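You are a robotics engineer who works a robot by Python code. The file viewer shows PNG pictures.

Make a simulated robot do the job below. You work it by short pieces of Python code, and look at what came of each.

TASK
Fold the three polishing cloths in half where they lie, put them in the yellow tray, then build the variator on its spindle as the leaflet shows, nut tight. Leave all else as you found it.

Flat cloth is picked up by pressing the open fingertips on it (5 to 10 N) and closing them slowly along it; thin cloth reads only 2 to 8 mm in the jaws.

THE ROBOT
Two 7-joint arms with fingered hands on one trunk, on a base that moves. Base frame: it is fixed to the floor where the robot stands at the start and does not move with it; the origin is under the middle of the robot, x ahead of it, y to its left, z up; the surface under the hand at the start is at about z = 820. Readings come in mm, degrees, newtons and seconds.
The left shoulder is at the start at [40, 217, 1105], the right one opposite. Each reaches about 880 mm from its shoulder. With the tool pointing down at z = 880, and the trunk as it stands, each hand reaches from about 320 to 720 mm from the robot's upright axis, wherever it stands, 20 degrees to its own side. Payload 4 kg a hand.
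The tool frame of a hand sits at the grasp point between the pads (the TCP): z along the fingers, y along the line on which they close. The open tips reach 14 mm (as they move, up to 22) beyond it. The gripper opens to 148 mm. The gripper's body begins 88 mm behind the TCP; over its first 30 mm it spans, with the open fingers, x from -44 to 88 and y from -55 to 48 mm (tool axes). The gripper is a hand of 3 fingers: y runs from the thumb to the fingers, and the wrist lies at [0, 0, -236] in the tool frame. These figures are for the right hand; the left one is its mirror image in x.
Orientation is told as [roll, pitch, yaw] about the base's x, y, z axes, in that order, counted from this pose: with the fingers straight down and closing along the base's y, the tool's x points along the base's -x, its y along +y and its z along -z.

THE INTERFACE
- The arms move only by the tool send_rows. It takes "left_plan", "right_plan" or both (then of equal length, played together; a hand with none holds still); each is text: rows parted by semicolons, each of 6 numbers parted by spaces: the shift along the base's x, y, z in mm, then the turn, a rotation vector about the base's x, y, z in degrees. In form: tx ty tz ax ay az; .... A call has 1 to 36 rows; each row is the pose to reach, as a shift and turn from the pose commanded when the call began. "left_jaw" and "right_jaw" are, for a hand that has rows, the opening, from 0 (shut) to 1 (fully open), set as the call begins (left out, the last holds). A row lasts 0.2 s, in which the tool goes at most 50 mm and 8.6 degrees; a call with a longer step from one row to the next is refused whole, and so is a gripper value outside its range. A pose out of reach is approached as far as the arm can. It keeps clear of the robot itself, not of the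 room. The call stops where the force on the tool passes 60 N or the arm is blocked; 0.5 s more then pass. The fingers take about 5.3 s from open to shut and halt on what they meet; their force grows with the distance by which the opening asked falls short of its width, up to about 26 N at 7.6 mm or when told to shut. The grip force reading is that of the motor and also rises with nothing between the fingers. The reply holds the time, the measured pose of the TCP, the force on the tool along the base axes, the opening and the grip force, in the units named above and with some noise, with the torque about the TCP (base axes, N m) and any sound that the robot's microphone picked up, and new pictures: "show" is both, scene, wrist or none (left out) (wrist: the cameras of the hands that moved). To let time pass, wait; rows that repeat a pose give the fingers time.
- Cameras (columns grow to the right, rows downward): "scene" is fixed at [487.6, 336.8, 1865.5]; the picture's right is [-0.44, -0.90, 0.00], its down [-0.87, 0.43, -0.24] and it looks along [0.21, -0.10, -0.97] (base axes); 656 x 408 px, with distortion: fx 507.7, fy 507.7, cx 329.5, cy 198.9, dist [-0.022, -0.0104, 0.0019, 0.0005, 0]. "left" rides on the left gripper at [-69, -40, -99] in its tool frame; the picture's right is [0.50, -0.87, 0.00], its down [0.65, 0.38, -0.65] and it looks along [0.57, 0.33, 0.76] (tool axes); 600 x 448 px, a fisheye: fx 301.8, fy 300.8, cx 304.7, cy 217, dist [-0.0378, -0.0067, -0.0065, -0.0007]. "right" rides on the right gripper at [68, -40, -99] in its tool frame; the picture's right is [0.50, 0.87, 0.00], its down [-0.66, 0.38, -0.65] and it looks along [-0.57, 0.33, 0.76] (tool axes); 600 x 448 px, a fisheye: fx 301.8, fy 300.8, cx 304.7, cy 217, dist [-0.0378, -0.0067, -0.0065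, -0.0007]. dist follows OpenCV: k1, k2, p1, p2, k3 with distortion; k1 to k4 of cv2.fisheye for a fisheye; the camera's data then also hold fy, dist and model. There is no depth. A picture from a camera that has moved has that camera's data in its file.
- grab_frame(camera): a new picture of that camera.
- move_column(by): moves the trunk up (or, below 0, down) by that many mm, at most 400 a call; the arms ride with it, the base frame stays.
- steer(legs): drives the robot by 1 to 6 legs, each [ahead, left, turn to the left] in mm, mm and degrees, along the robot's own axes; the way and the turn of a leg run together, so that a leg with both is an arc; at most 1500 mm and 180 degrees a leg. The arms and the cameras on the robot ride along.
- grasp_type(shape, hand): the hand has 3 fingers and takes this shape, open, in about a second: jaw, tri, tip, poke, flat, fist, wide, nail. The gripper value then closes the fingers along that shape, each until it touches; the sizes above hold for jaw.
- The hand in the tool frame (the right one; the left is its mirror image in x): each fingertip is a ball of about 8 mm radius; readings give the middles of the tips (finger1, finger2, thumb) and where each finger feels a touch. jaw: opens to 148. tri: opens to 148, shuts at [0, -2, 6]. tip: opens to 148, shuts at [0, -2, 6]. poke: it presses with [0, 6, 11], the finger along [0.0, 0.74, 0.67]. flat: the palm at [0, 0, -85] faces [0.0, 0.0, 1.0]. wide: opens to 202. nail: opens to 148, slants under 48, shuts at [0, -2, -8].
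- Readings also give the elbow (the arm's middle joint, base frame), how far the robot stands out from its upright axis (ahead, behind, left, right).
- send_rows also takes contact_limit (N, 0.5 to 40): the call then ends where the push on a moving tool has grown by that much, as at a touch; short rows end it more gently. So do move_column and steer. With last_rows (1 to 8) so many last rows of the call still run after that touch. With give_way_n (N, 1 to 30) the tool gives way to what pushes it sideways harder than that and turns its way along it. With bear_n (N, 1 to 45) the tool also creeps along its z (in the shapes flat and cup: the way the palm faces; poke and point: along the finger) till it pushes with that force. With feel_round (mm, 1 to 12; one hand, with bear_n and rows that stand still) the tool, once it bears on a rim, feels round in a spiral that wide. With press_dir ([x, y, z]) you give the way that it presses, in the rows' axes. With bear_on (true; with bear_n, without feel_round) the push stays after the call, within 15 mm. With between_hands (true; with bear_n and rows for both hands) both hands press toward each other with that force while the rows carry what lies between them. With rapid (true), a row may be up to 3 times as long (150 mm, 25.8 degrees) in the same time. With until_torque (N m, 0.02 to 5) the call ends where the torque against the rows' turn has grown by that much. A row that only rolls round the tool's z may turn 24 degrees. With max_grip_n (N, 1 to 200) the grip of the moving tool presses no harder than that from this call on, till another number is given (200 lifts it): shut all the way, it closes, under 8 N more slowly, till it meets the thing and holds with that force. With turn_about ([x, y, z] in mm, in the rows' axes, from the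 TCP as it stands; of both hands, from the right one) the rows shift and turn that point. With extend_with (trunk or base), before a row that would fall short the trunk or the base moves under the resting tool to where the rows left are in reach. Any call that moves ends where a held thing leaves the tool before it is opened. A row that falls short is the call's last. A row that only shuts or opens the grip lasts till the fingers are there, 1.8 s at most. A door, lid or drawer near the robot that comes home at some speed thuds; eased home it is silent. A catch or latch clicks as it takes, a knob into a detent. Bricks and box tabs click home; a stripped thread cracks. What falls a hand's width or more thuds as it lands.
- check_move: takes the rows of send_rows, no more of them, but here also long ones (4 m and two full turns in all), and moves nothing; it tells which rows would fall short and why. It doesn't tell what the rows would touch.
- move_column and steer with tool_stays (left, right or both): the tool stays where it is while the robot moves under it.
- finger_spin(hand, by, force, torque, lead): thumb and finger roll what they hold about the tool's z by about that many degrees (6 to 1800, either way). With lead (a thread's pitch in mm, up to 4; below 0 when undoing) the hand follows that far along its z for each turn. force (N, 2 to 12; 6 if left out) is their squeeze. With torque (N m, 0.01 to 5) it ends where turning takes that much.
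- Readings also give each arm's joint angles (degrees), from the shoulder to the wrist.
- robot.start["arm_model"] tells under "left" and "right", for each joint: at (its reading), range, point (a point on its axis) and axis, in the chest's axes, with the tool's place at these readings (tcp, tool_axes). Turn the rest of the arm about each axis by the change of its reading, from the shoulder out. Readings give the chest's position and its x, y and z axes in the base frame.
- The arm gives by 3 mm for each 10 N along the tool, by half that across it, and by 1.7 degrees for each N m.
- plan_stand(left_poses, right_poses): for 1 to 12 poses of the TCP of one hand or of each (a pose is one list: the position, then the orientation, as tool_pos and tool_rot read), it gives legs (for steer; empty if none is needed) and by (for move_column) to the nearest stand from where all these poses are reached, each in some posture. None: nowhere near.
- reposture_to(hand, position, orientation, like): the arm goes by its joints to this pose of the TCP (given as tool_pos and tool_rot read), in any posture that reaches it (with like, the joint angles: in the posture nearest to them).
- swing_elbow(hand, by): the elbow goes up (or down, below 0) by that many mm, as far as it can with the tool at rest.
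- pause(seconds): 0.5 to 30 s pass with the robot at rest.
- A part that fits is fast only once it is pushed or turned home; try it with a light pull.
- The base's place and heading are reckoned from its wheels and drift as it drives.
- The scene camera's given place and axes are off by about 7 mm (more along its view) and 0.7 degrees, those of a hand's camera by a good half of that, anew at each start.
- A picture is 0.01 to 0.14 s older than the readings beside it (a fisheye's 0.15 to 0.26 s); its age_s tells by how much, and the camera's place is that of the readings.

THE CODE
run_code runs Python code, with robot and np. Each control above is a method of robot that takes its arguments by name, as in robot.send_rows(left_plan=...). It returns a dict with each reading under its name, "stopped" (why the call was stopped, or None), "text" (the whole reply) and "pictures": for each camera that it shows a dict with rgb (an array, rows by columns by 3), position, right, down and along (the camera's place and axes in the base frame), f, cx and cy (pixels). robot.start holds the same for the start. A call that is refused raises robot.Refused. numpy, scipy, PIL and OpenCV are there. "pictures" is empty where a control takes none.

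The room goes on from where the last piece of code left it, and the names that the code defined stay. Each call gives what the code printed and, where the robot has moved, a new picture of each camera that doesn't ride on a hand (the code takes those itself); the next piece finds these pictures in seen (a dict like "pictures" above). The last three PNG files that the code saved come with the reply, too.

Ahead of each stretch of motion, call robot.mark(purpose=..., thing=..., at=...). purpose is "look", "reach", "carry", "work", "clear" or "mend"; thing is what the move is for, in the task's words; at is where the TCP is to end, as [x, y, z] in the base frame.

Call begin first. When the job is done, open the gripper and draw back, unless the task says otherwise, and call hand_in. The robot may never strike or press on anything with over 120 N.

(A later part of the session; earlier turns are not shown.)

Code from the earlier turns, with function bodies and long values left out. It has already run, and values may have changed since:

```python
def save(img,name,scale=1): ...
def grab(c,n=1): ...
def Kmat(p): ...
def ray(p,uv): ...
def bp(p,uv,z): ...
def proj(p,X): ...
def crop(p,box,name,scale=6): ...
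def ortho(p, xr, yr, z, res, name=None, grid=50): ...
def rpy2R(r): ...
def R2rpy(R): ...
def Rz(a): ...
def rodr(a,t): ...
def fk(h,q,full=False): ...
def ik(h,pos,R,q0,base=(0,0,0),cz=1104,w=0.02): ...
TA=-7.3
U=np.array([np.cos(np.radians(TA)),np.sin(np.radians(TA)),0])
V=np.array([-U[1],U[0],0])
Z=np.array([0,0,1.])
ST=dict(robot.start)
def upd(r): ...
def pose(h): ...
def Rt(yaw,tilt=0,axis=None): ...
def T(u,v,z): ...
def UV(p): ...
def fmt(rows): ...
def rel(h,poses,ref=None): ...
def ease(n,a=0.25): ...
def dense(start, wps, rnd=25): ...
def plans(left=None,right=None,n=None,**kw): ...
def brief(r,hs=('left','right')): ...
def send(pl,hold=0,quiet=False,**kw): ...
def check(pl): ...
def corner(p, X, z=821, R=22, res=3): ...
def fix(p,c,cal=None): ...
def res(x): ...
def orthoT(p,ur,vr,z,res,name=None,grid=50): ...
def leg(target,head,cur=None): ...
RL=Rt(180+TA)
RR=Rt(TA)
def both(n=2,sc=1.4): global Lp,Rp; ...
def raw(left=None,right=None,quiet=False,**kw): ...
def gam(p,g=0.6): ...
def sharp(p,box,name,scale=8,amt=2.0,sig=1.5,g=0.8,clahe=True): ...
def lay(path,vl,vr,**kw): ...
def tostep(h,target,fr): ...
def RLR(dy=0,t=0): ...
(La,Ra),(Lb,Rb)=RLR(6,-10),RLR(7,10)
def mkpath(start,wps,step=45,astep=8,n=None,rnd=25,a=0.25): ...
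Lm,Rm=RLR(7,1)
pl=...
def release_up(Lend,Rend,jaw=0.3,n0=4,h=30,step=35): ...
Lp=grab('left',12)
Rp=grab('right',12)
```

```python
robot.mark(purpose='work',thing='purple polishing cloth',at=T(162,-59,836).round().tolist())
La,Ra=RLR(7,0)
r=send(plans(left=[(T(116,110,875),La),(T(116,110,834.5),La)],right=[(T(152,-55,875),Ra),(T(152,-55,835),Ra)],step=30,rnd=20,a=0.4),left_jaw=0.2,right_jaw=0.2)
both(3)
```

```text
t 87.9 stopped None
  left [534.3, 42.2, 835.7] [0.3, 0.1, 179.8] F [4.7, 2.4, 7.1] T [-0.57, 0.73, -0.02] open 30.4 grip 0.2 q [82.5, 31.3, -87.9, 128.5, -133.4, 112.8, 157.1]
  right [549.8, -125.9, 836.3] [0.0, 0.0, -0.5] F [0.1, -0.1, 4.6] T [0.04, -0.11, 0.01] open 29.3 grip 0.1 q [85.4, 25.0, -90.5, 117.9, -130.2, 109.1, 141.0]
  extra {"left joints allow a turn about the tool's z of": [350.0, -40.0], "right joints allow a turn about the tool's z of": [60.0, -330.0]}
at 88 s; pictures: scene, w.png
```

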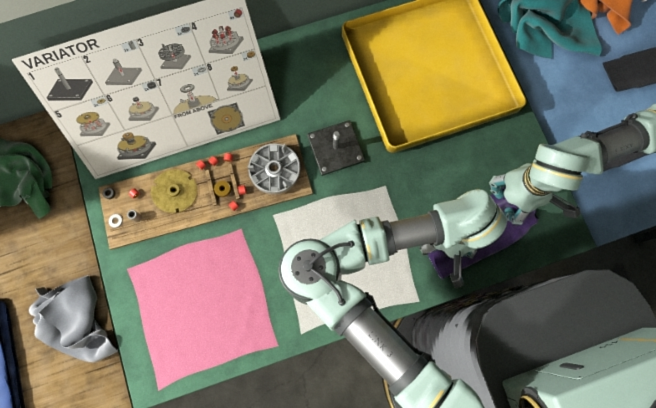

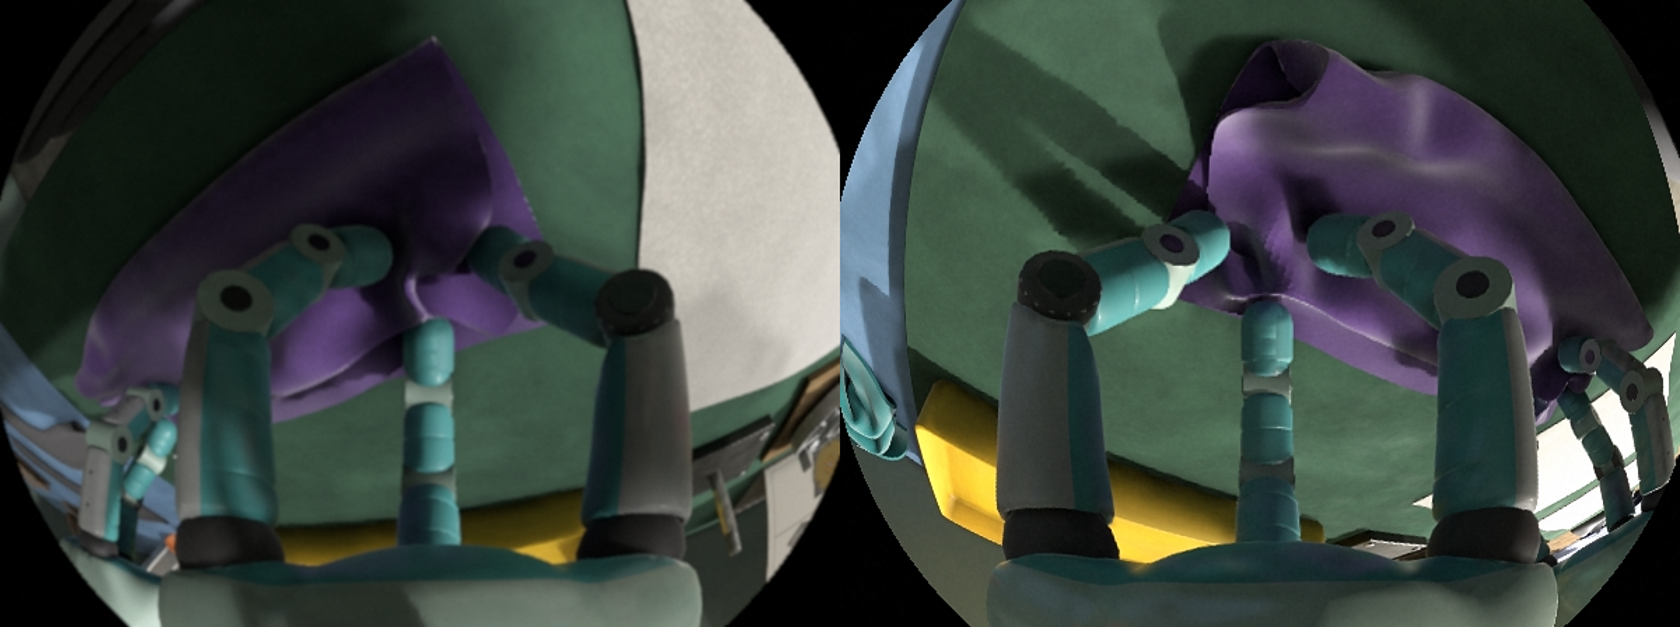

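```python
Lp=grab('left',12); Rp=grab('right',12)
sharp(Rp,(210,130,450,310),'a.png',6,amt=0.5,sig=2,g=0.5); sharp(Lp,(180,140,410,320),'b.png',6,amt=2,sig=2,g=0.5)
```

```text
at 88 s; pictures: a.png, b.png
```

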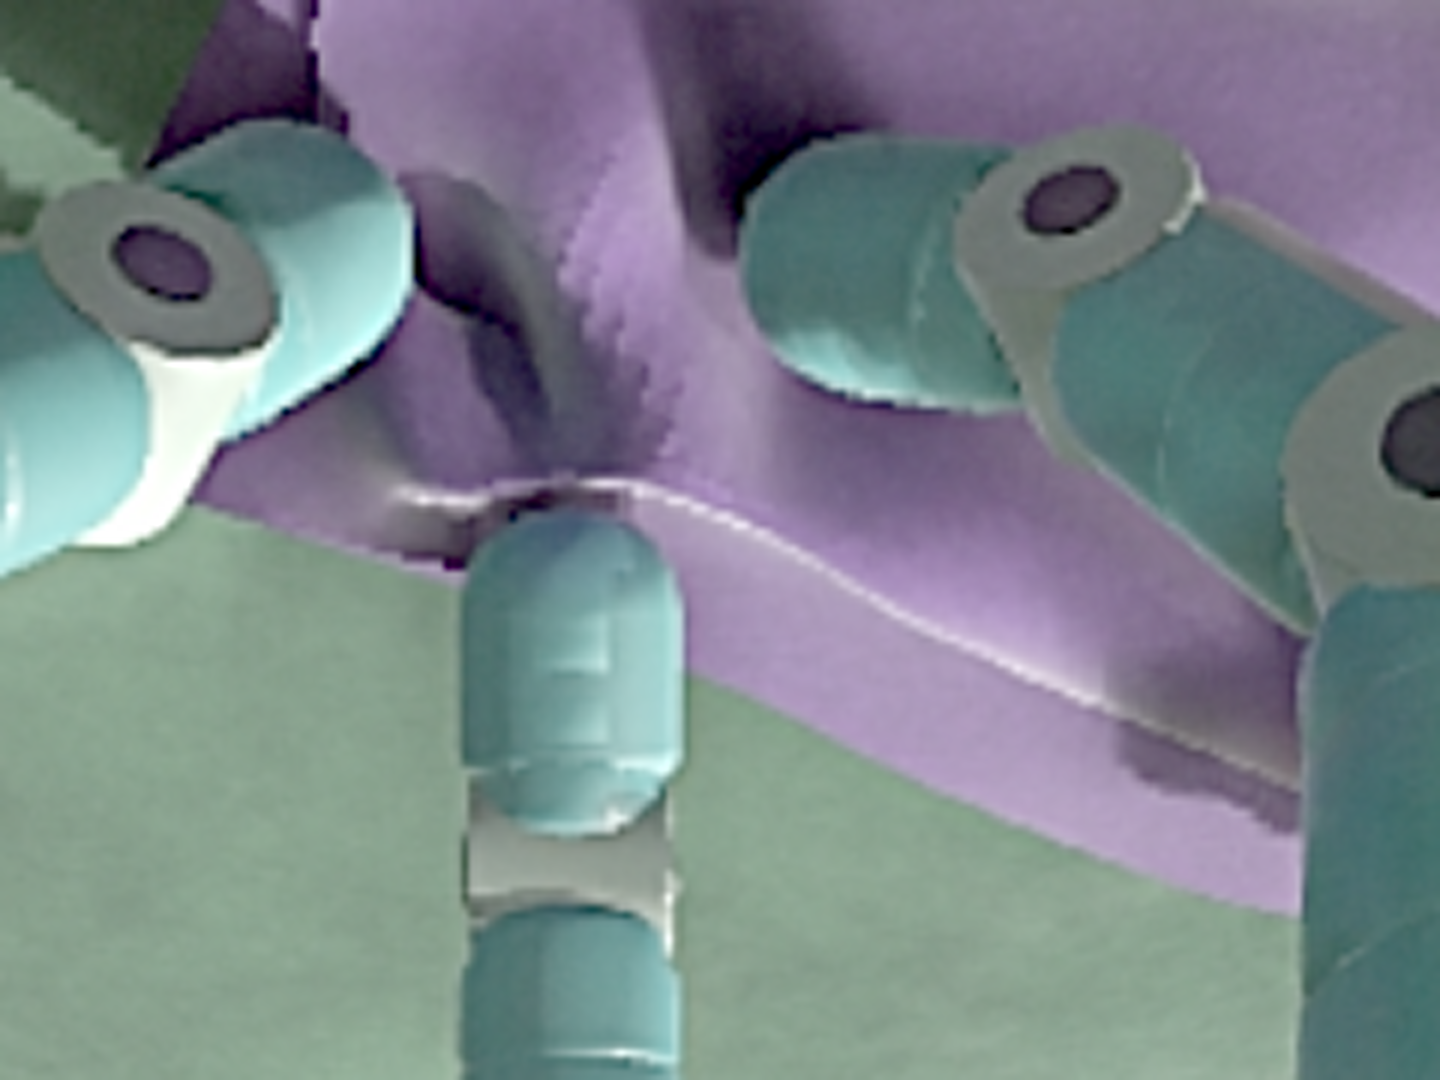

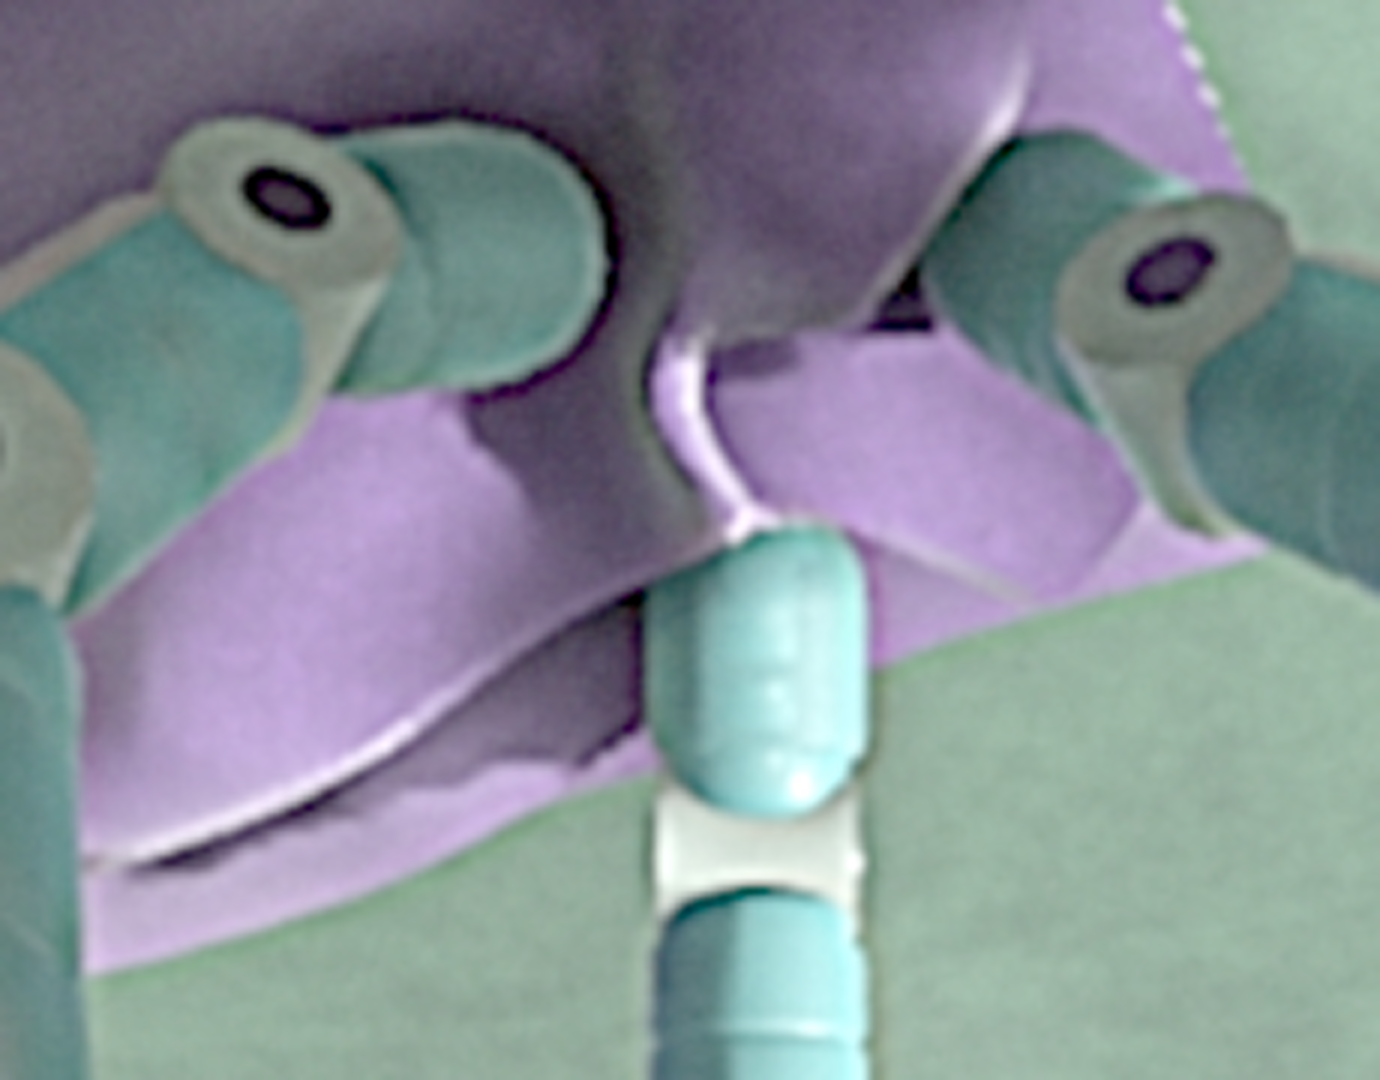

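```python
f=(0.25,0.5,0.75,1,1)
r=raw(left=[(U*8+V*4)*t for t in f],right=[(U*8-V*2)*t for t in f],left_jaw=0.33,right_jaw=0.33)
robot.mark(purpose='clear',thing='purple polishing cloth',at=T(150,-85,965).round().tolist())
r=send(plans(left=[(pose('left')[0]+Z*30,None),(T(150,120,965),RL)],right=[(pose('right')[0]+Z*30,None),(T(150,-85,965),RR)],step=35,a=0.35))
both(3); _=orthoT(gam(fix(Rp,'right')),(0,260),(-160,190),822,3,'a.png'); _=orthoT(gam(fix(Lp,'left')),(0,260),(-160,190),822,3,'b.png')
```

```text
t 89.6 stopped None
  left [542.8, 45.2, 834.3] [0.2, 0.0, 179.8] F [4.0, 2.2, 3.3] T [-0.49, 0.73, -0.02] open 34.6 grip 2.4 q [82.7, 31.9, -88.1, 127.1, -133.1, 112.4, 155.3]
  right [557.1, -129.0, 835.0] [0.0, 0.1, -0.5] F [-0.1, 0.1, 0.9] T [0.03, -0.08, 0.0] open 37.9 grip 2.9 q [85.5, 25.2, -90.7, 116.4, -129.9, 108.8, 139.5]
  extra {"left joints allow a turn about the tool's z of": [350.0, -40.0], "right joints allow a turn about the tool's z of": [60.0, -320.0]}
t 91.5 stopped None
  left [570.1, 48.0, 964.2] [-0.2, 0.0, 172.7] F [4.2, 2.6, 1.5] T [-0.54, 0.69, -0.03] open 47.9 grip 0.0 q [98.9, 31.9, -81.8, 119.6, -118.5, 120.5, 138.0]
  right [544.2, -155.8, 964.9] [0.1, 0.1, -7.0] F [-0.1, -0.3, 0.0] T [0.06, -0.02, -0.05] open 49.3 grip 0.1 q [99.0, 29.5, -81.9, 118.4, -118.0, 119.8, 139.2]
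  extra {"left joints allow a turn about the tool's z of": [310.0, -60.0], "right joints allow a turn about the tool's z of": [60.0, -310.0]}
at 91 s; pictures: scene, w.png, a.png, b.png
```

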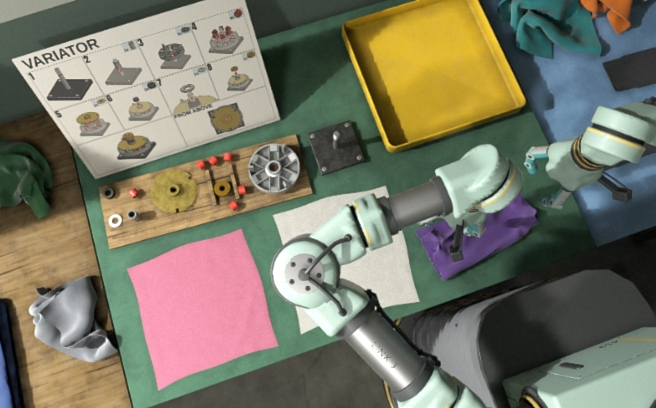

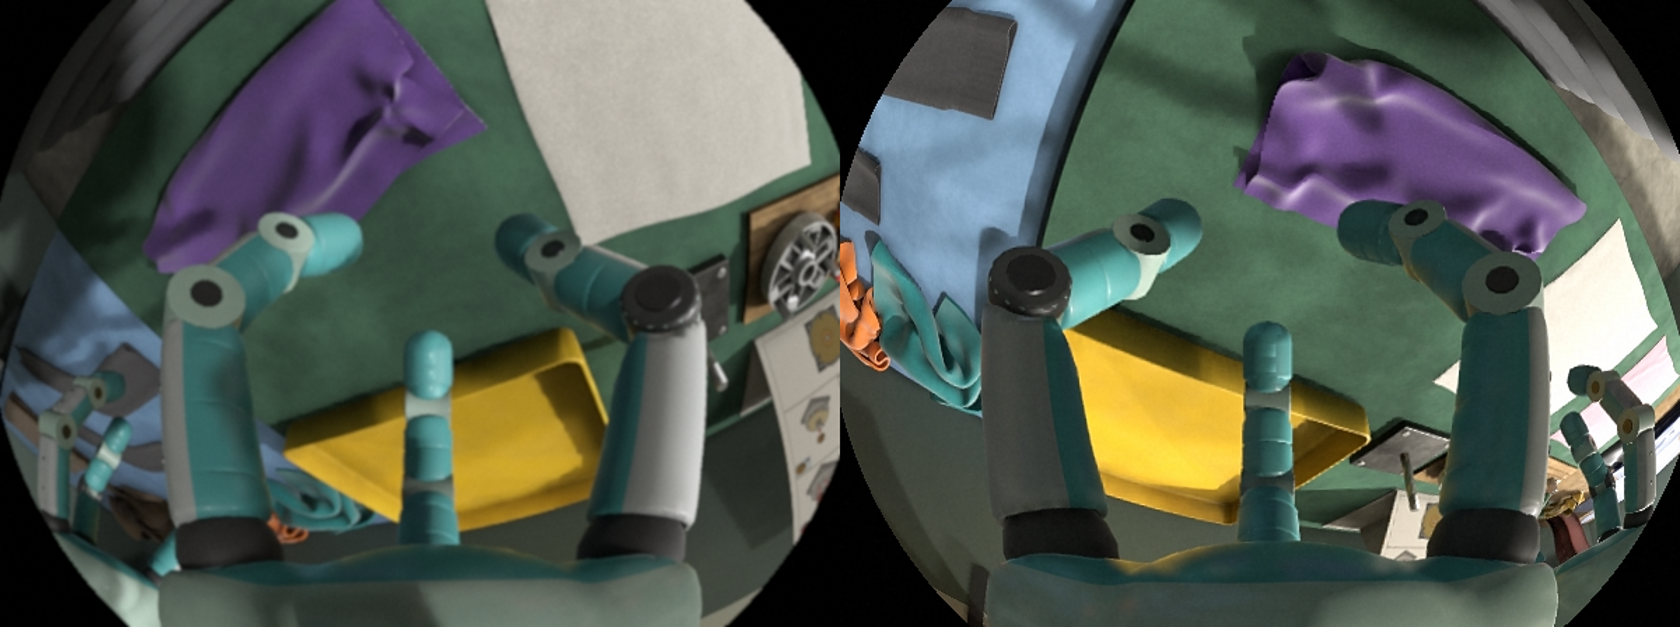

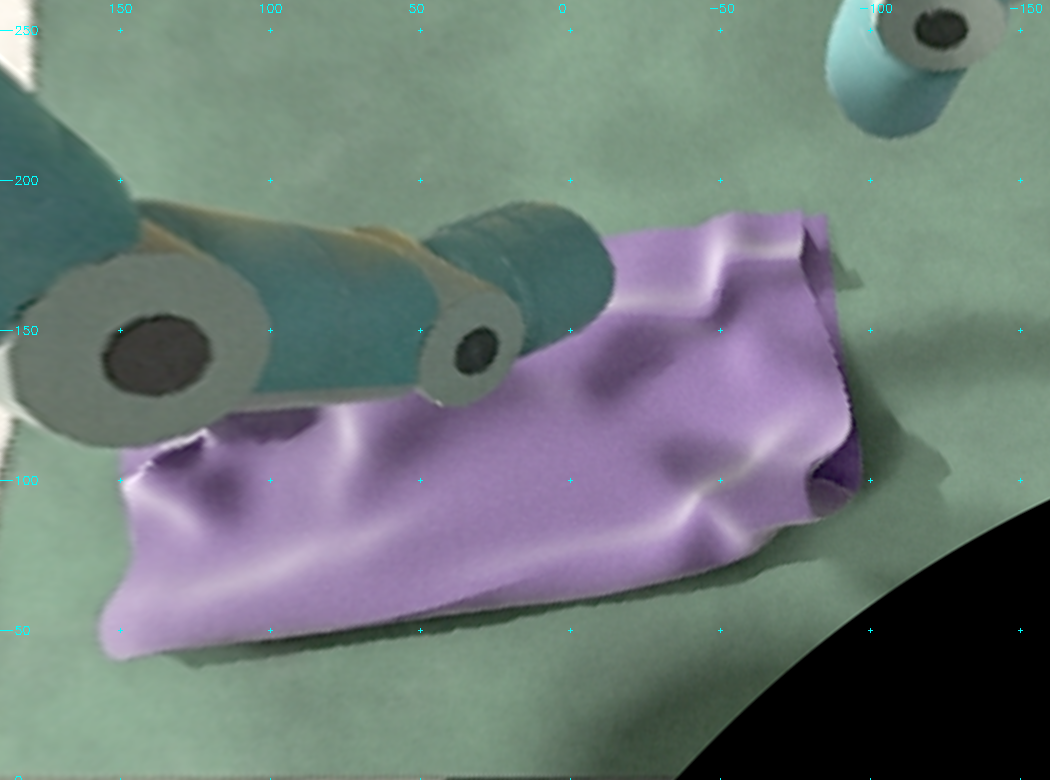

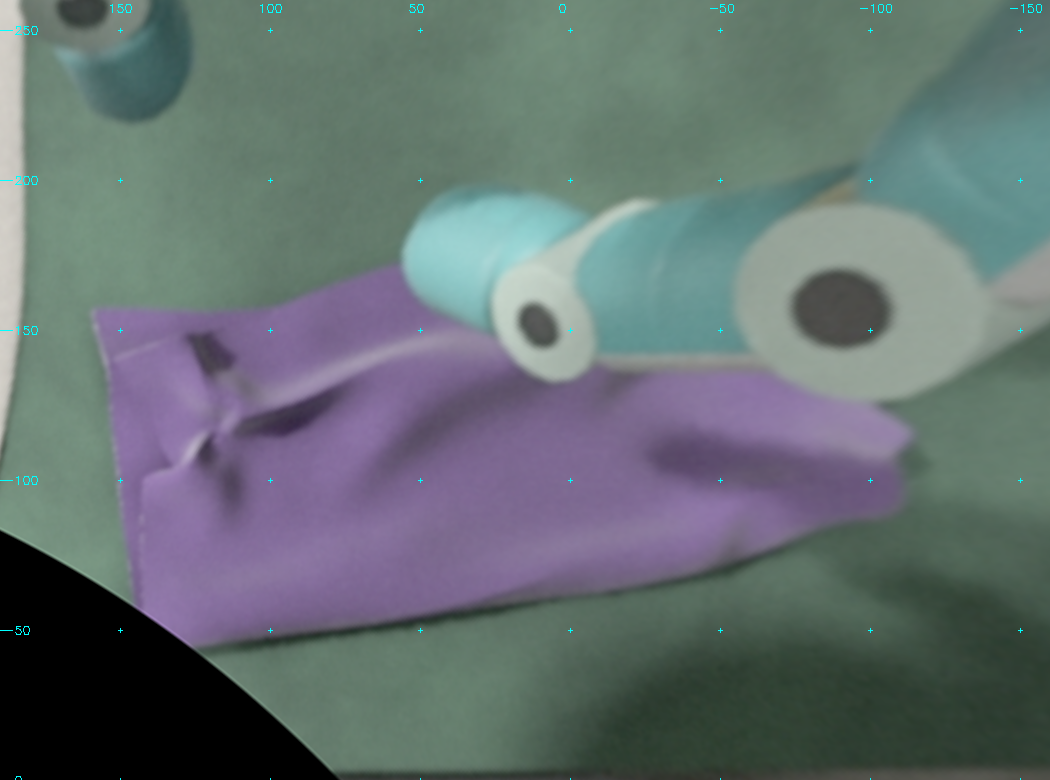

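```python
robot.mark(purpose='reach',thing='white polishing cloth',at=T(150,215,965).round().tolist())
lg=leg(T(-250,318,0),TA); print(lg)
r=upd(robot.steer(legs=[lg])); brief(r); print(r['robot x, y, heading'],UV(r['robot x, y, heading'][:2]))
both(4); _=orthoT(gam(fix(Rp,'right'),0.9),(-20,320),(140,500),821,3,'a.png'); _=orthoT(gam(fix(Lp,'left'),0.9),(-20,320),(140,500),821,3,'b.png')
```

```text
[0.3, 307.2, 0.0]
t 94.0 stopped None
  left [610.7, 360.9, 964.8] [0.0, -0.2, 172.9] F [4.0, 2.7, 2.9] T [-0.57, 0.66, -0.02] open 47.9 grip 0.1 q [98.9, 32.0, -81.7, 119.5, -118.2, 120.5, 137.9]
  right [585.4, 157.3, 965.0] [0.1, 0.1, -6.9] F [-0.3, -0.4, 0.3] T [0.1, -0.07, 0.0] open 49.1 grip 0.0 q [99.0, 29.4, -81.9, 118.4, -118.1, 119.8, 139.2]
[201.3, 301.9, -7.2] [-247.69245404  325.03103793]
at 94 s; pictures: scene, w.png, a.png, b.png
```

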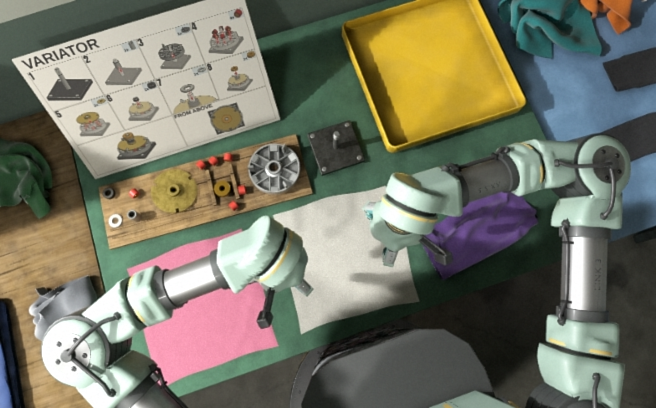

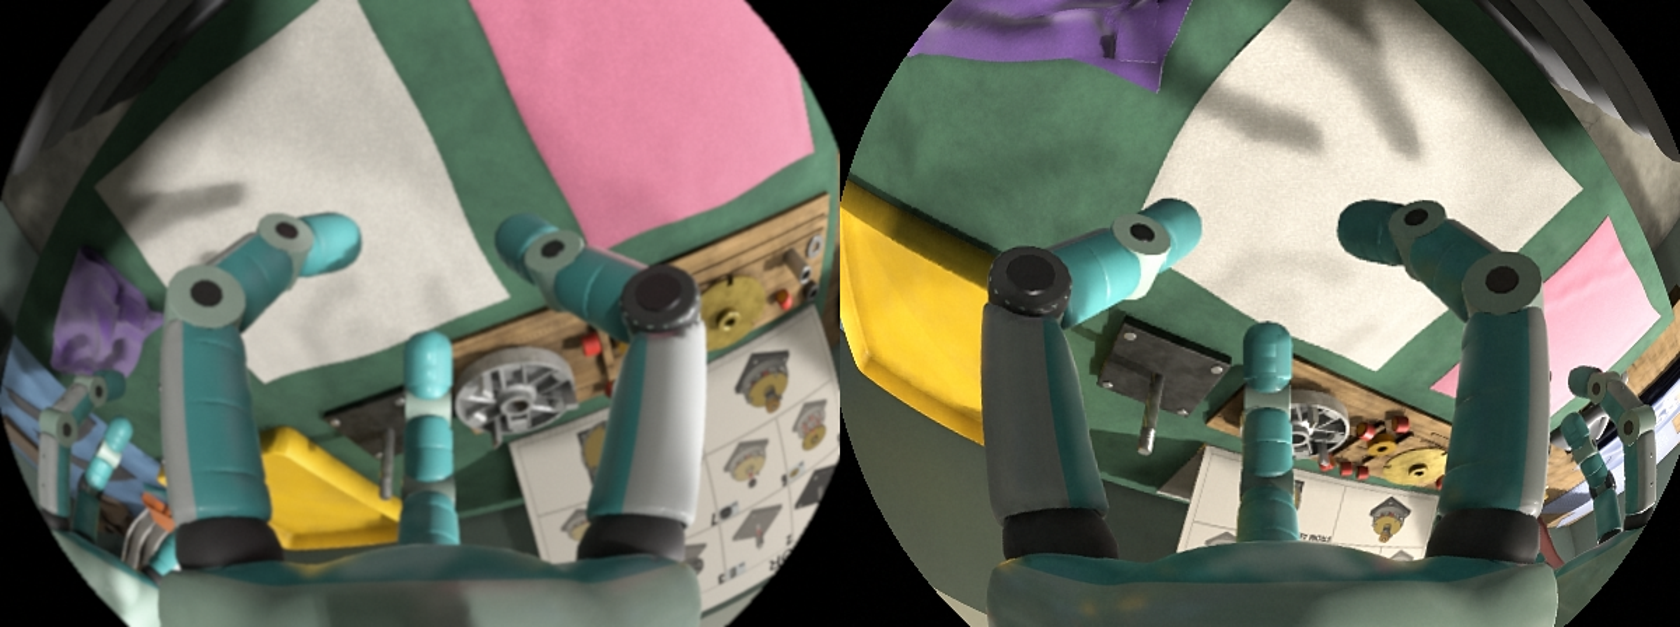

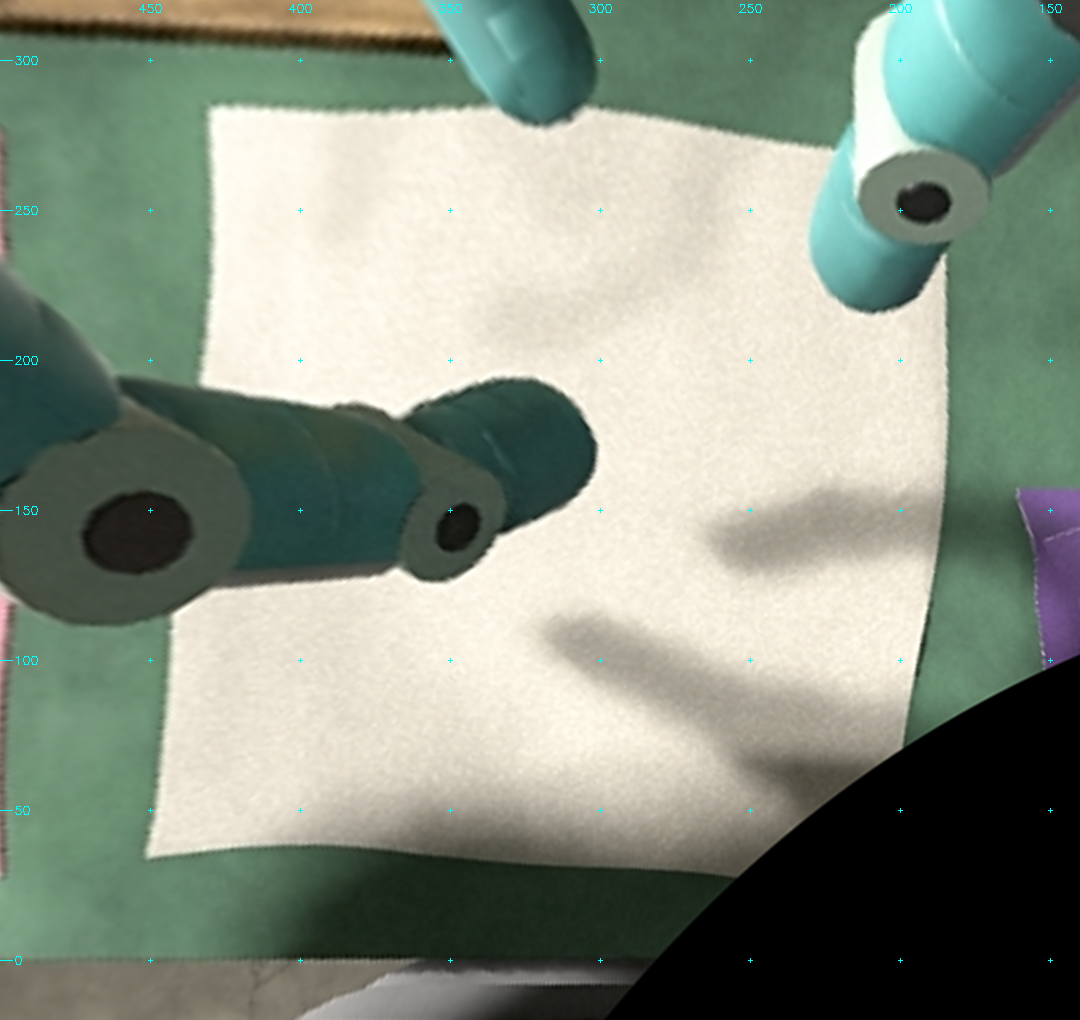

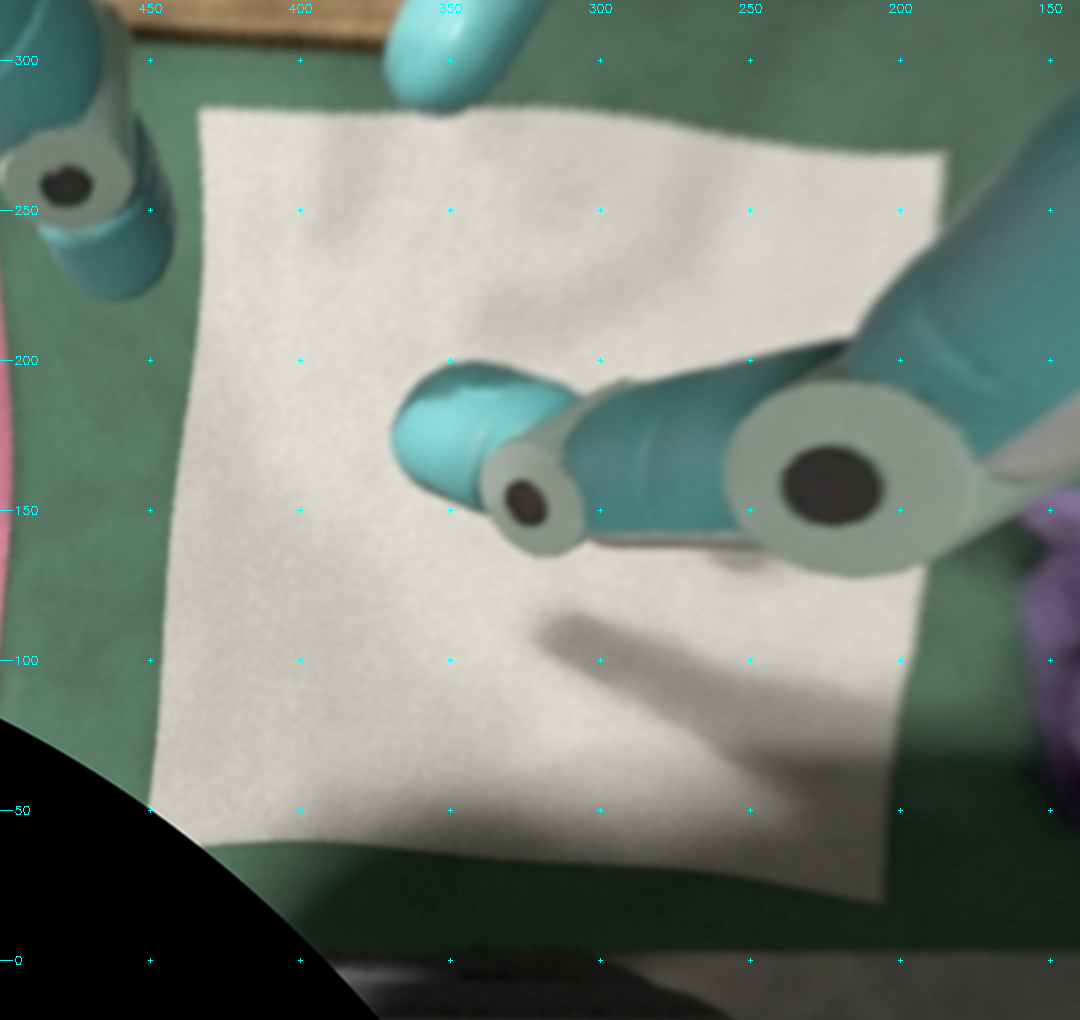

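```python
def tiltLR(dy,t):
    ax=Rz(dy)@U
    return Rt(180+TA+dy,-t,ax),Rt(TA+dy,t,ax)
La,Ra=tiltLR(-3.5,5)
robot.mark(purpose='reach',thing='white polishing cloth',at=T(144.7,190,836).round().tolist())
r=send(plans(left=[(T(159.3,437,870),La),(T(159.3,437,833),La)],right=[(T(144.7,190,870),Ra),(T(144.7,190,833),Ra)],step=28,rnd=20,a=0.45),left_jaw=0.33,right_jaw=0.33)
both(2)
```

```text
t 96.1 stopped None
  left [618.6, 359.5, 836.5] [-4.9, 0.3, 169.2] F [4.2, 1.4, 10.0] T [-0.58, 0.72, 0.04] open 48.9 grip 0.0 q [87.1, 29.3, -92.9, 119.2, -132.0, 112.8, 139.5]
  right [572.5, 117.5, 836.2] [-4.6, -0.3, -10.6] F [-0.2, 0.0, 9.0] T [0.19, -0.05, -0.02] open 49.8 grip 0.1 q [86.3, 33.4, -92.2, 123.5, -132.3, 113.5, 146.2]
  extra {"left joints allow a turn about the tool's z of": [330.0, -60.0], "right joints allow a turn about the tool's z of": [50.0, -340.0]}
at 96 s; pictures: scene, w.png
```

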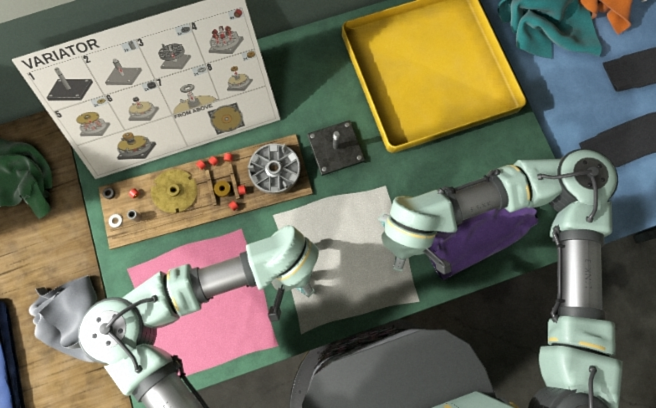

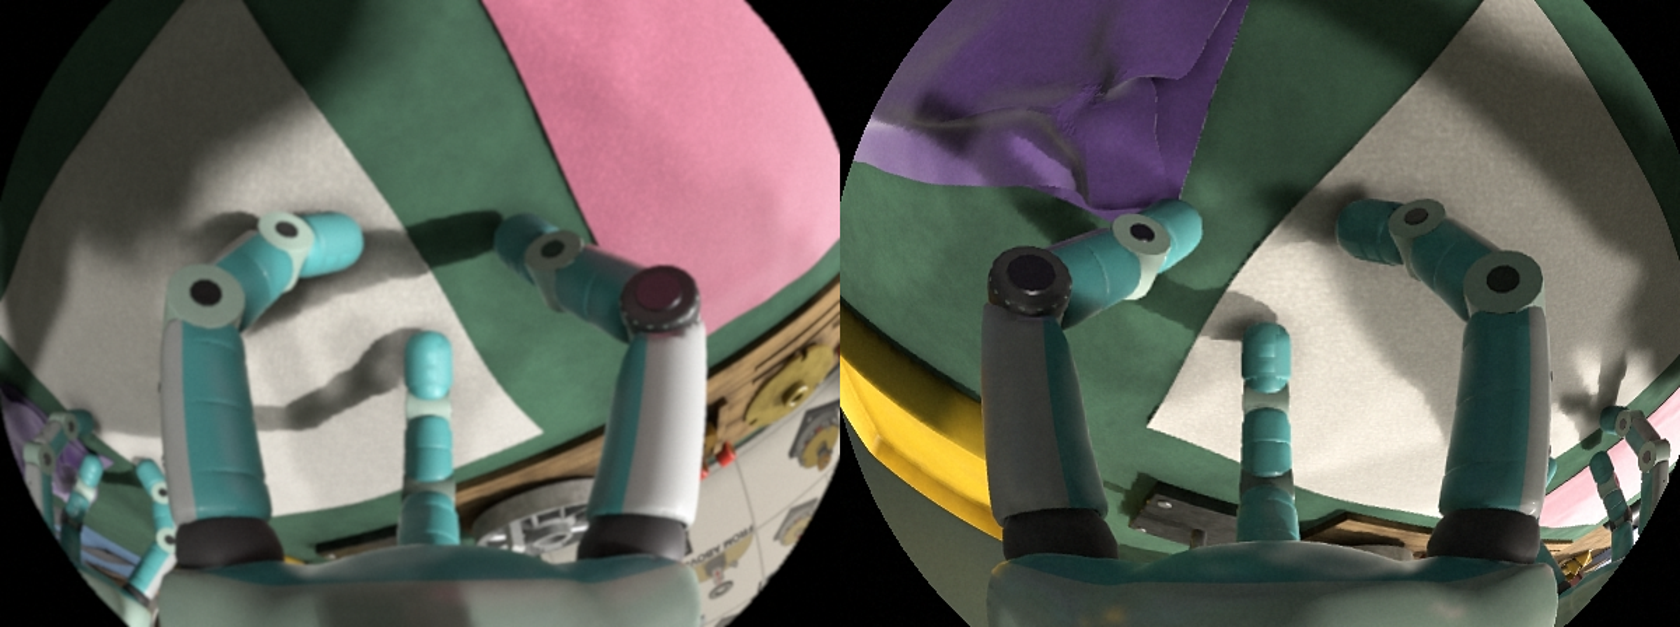

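```python
robot.mark(purpose='work',thing='white polishing cloth',at=T(145,201,833).round().tolist())
Vc=Rz(-3.5)@V
f=[min(1,(i+1)/8) for i in range(11)]
r=raw(left=[-Vc*11*t-Z*2*t for t in f],right=[Vc*11*t-Z*2*t for t in f],left_jaw=0,right_jaw=0,max_grip_n=12)
print(ST['left_fingertips'],ST['right_fingertips'])
both(3,1.4); sharp(Lp,(190,110,420,290),'a.png',4,amt=1.5,sig=2,g=0.7); sharp(Rp,(190,110,420,290),'b.png',4,amt=0.5,sig=2,g=0.7)
```

```text
t 98.9 stopped None
  left [616.6, 349.2, 831.3] [-5.1, 0.0, 169.2] F [4.1, 2.1, 3.7] T [-0.6, 0.66, 0.04] open 9.0 grip 12.0 q [86.6, 27.5, -93.1, 118.4, -132.4, 113.0, 140.6]
  right [575.1, 127.9, 831.6] [-4.8, 0.1, -10.6] F [-1.3, 0.0, 3.7] T [0.21, 0.06, 0.0] open 12.0 grip 11.9 q [85.8, 31.5, -92.3, 122.4, -132.6, 113.7, 146.9]
  extra {'left_mean force': [4.69, 5.25, 8.73], 'right_mean force': [-1.04, -4.26, 9.73], "left joints allow a turn about the tool's z of": [330.0, -60.0], "right joints allow a turn about the tool's z of": [50.0, -340.0]}
[[-11.3, 6.1, -0.3], [12.4, 6.1, 1.1], [-0.1, 7.1, -0.3]] [[15.4, 7.1, 2.0], [-11.0, 6.4, 0.8], [0.1, 4.7, 1.0]]
at 99 s; pictures: scene, w.png, a.png, b.png
```

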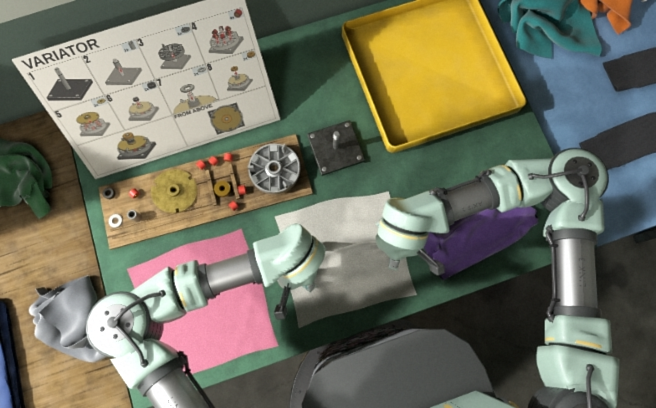

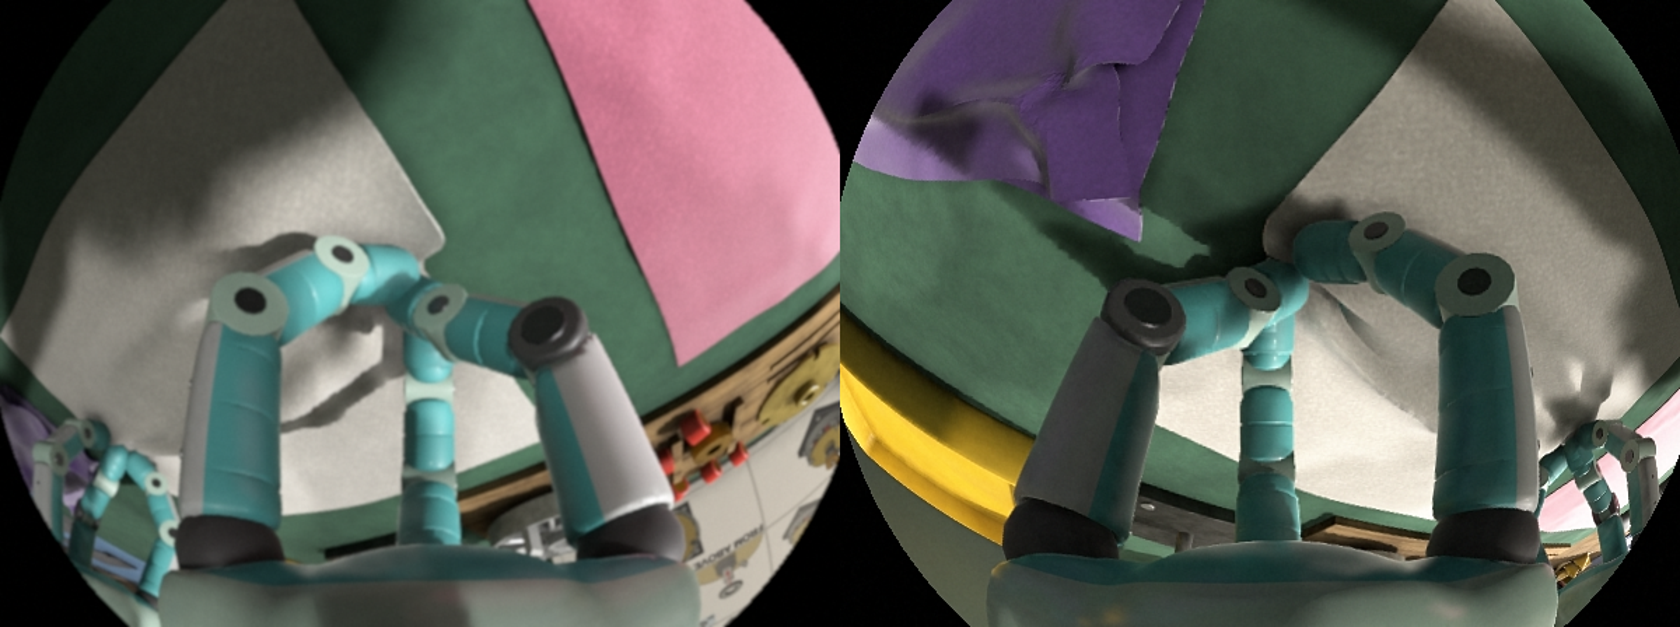

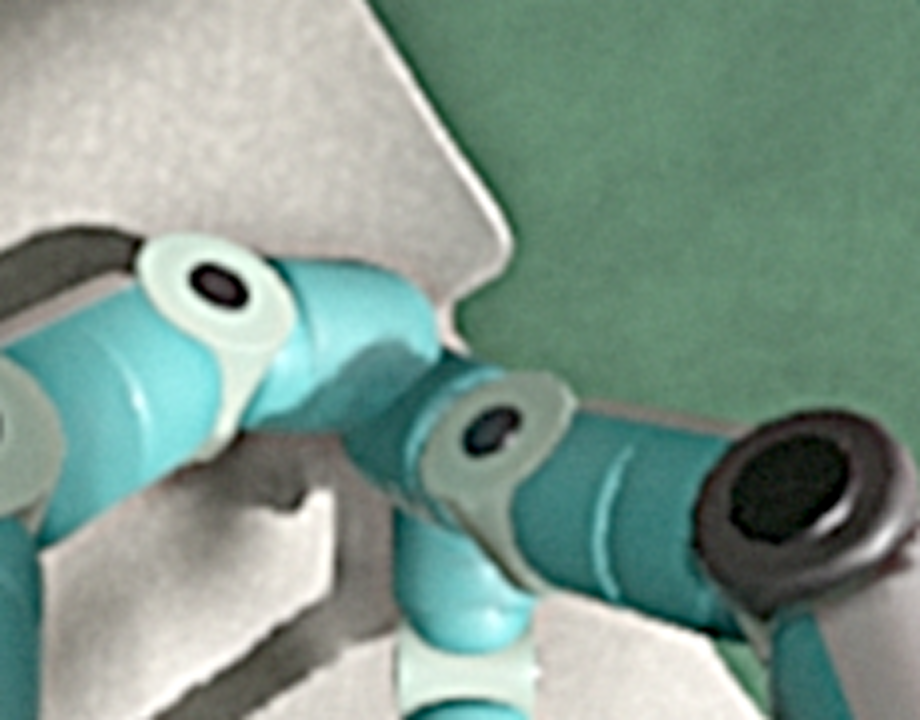

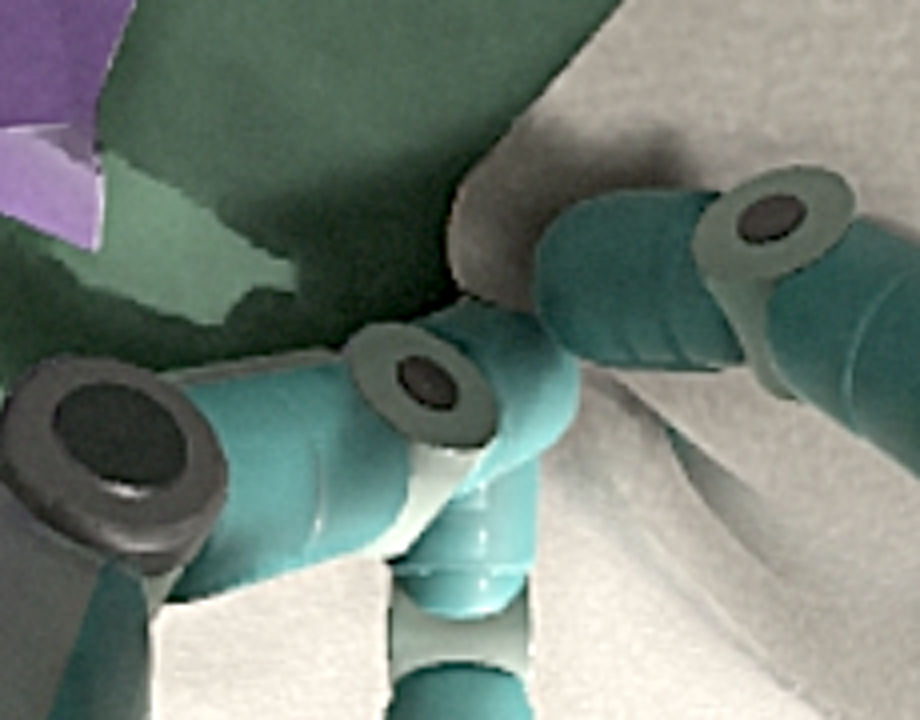

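```python
zs=(3,7,12,18,25,32)
r=raw(left=[Z*z-Vc*z*0.08 for z in zs],right=[Z*z+Vc*z*0.08 for z in zs])
print(ST['left_fingertips'],ST['right_fingertips'])
both(3,1.4)
```

```text
t 100.9 stopped stopped in row 6 (right hand): the held thing left the tool; the commanded pose is now the measured one
  left [616.4, 346.7, 863.0] [-5.1, 0.0, 169.2] F [4.4, 2.8, 1.5] T [-0.61, 0.73, 0.03] open 2.9 grip 12.1 q [90.0, 27.1, -91.0, 118.7, -129.4, 115.6, 139.6]
  right [575.4, 129.8, 862.8] [-4.8, -0.1, -10.6] F [-0.2, -0.5, -0.9] T [0.11, -0.05, 0.0] open 2.0 grip 0.1 q [89.2, 31.2, -90.2, 122.9, -129.6, 116.3, 146.2]
  extra {"left joints allow a turn about the tool's z of": [320.0, -60.0], "right joints allow a turn about the tool's z of": [50.0, -330.0], 'stopped in row 6 (right hand)': 'the held thing left the tool; the commanded pose is now the measured one'}
[[-10.9, 4.5, 3.0], [11.6, 6.0, 1.8], [-0.4, 7.7, 0.8]] [[13.0, 4.8, 4.2], [-12.5, 6.3, 4.1], [-0.4, 4.8, 3.2]]
at 101 s; pictures: scene, w.png
```

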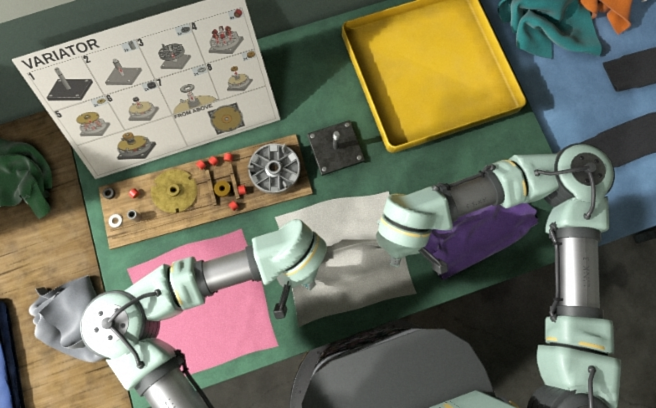

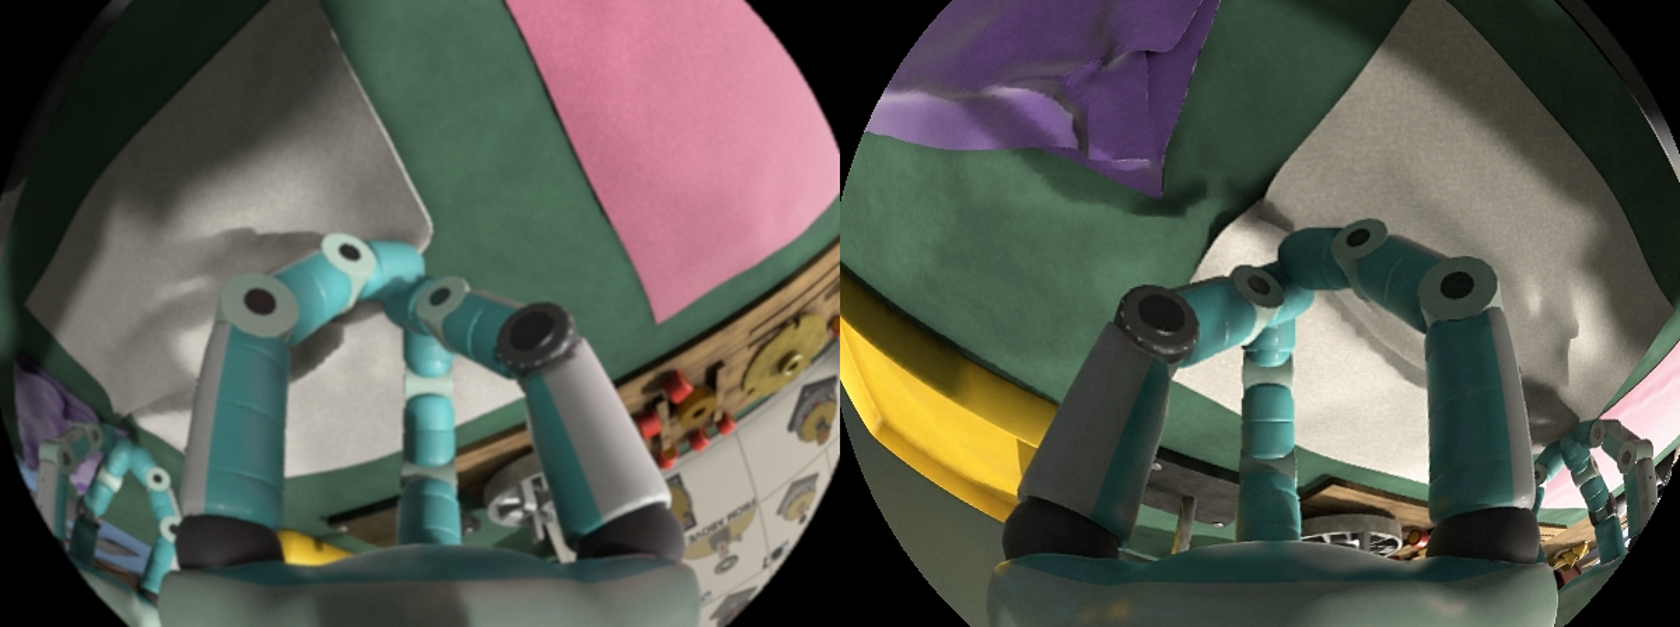

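```python
robot.mark(purpose='mend',thing='white polishing cloth',at=T(153,222,868).round().tolist())
def across(dy=0,t=0): return Rt(150+TA+dy,t),Rt(30+TA+dy,t)
La,Ra=across(-3.5)
pL=pose('left')
r=send({'left':[(pL[0]-Z*z,pL[1]) for z in(8,16,21)]},quiet=True)
pL=pose('left')
pl=plans(left=[(pL[0]+Z*30,None),(T(164,405,872),La)],right=[(T(153,222,868),Ra)],n=8,rnd=15)
pl['left']=[pL]*3+pl['left']; pl['right']=mkpath(pose('right'),[(T(153,222,868),Ra)],n=len(pl['left']))
r=send(pl,left_jaw=0.31,right_jaw=0.31)
both(4); _=orthoT(gam(fix(Rp,'right'),0.9),(-20,320),(140,500),822,3,'a.png'); _=orthoT(gam(fix(Lp,'left'),0.9),(-20,320),(140,500),822,3,'b.png')
```

```text
t 105.0 stopped None
  left [619.9, 328.9, 871.8] [-0.1, 0.0, 139.3] F [4.6, 2.4, 2.2] T [-0.52, 0.76, -0.02] open 45.5 grip 0.2 q [91.8, 27.6, -91.4, 117.5, -123.6, 107.8, 112.0]
  right [585.5, 148.7, 868.3] [-0.1, 0.0, 19.2] F [-1.1, -0.4, 0.5] T [0.09, -0.21, 0.0] open 45.4 grip 0.1 q [91.0, 31.0, -91.1, 121.4, -124.6, 108.3, 119.2]
  extra {"left joints allow a turn about the tool's z of": [290.0, -90.0], "right joints allow a turn about the tool's z of": [80.0, -300.0]}
at 105 s; pictures: scene, w.png, a.png, b.png
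```

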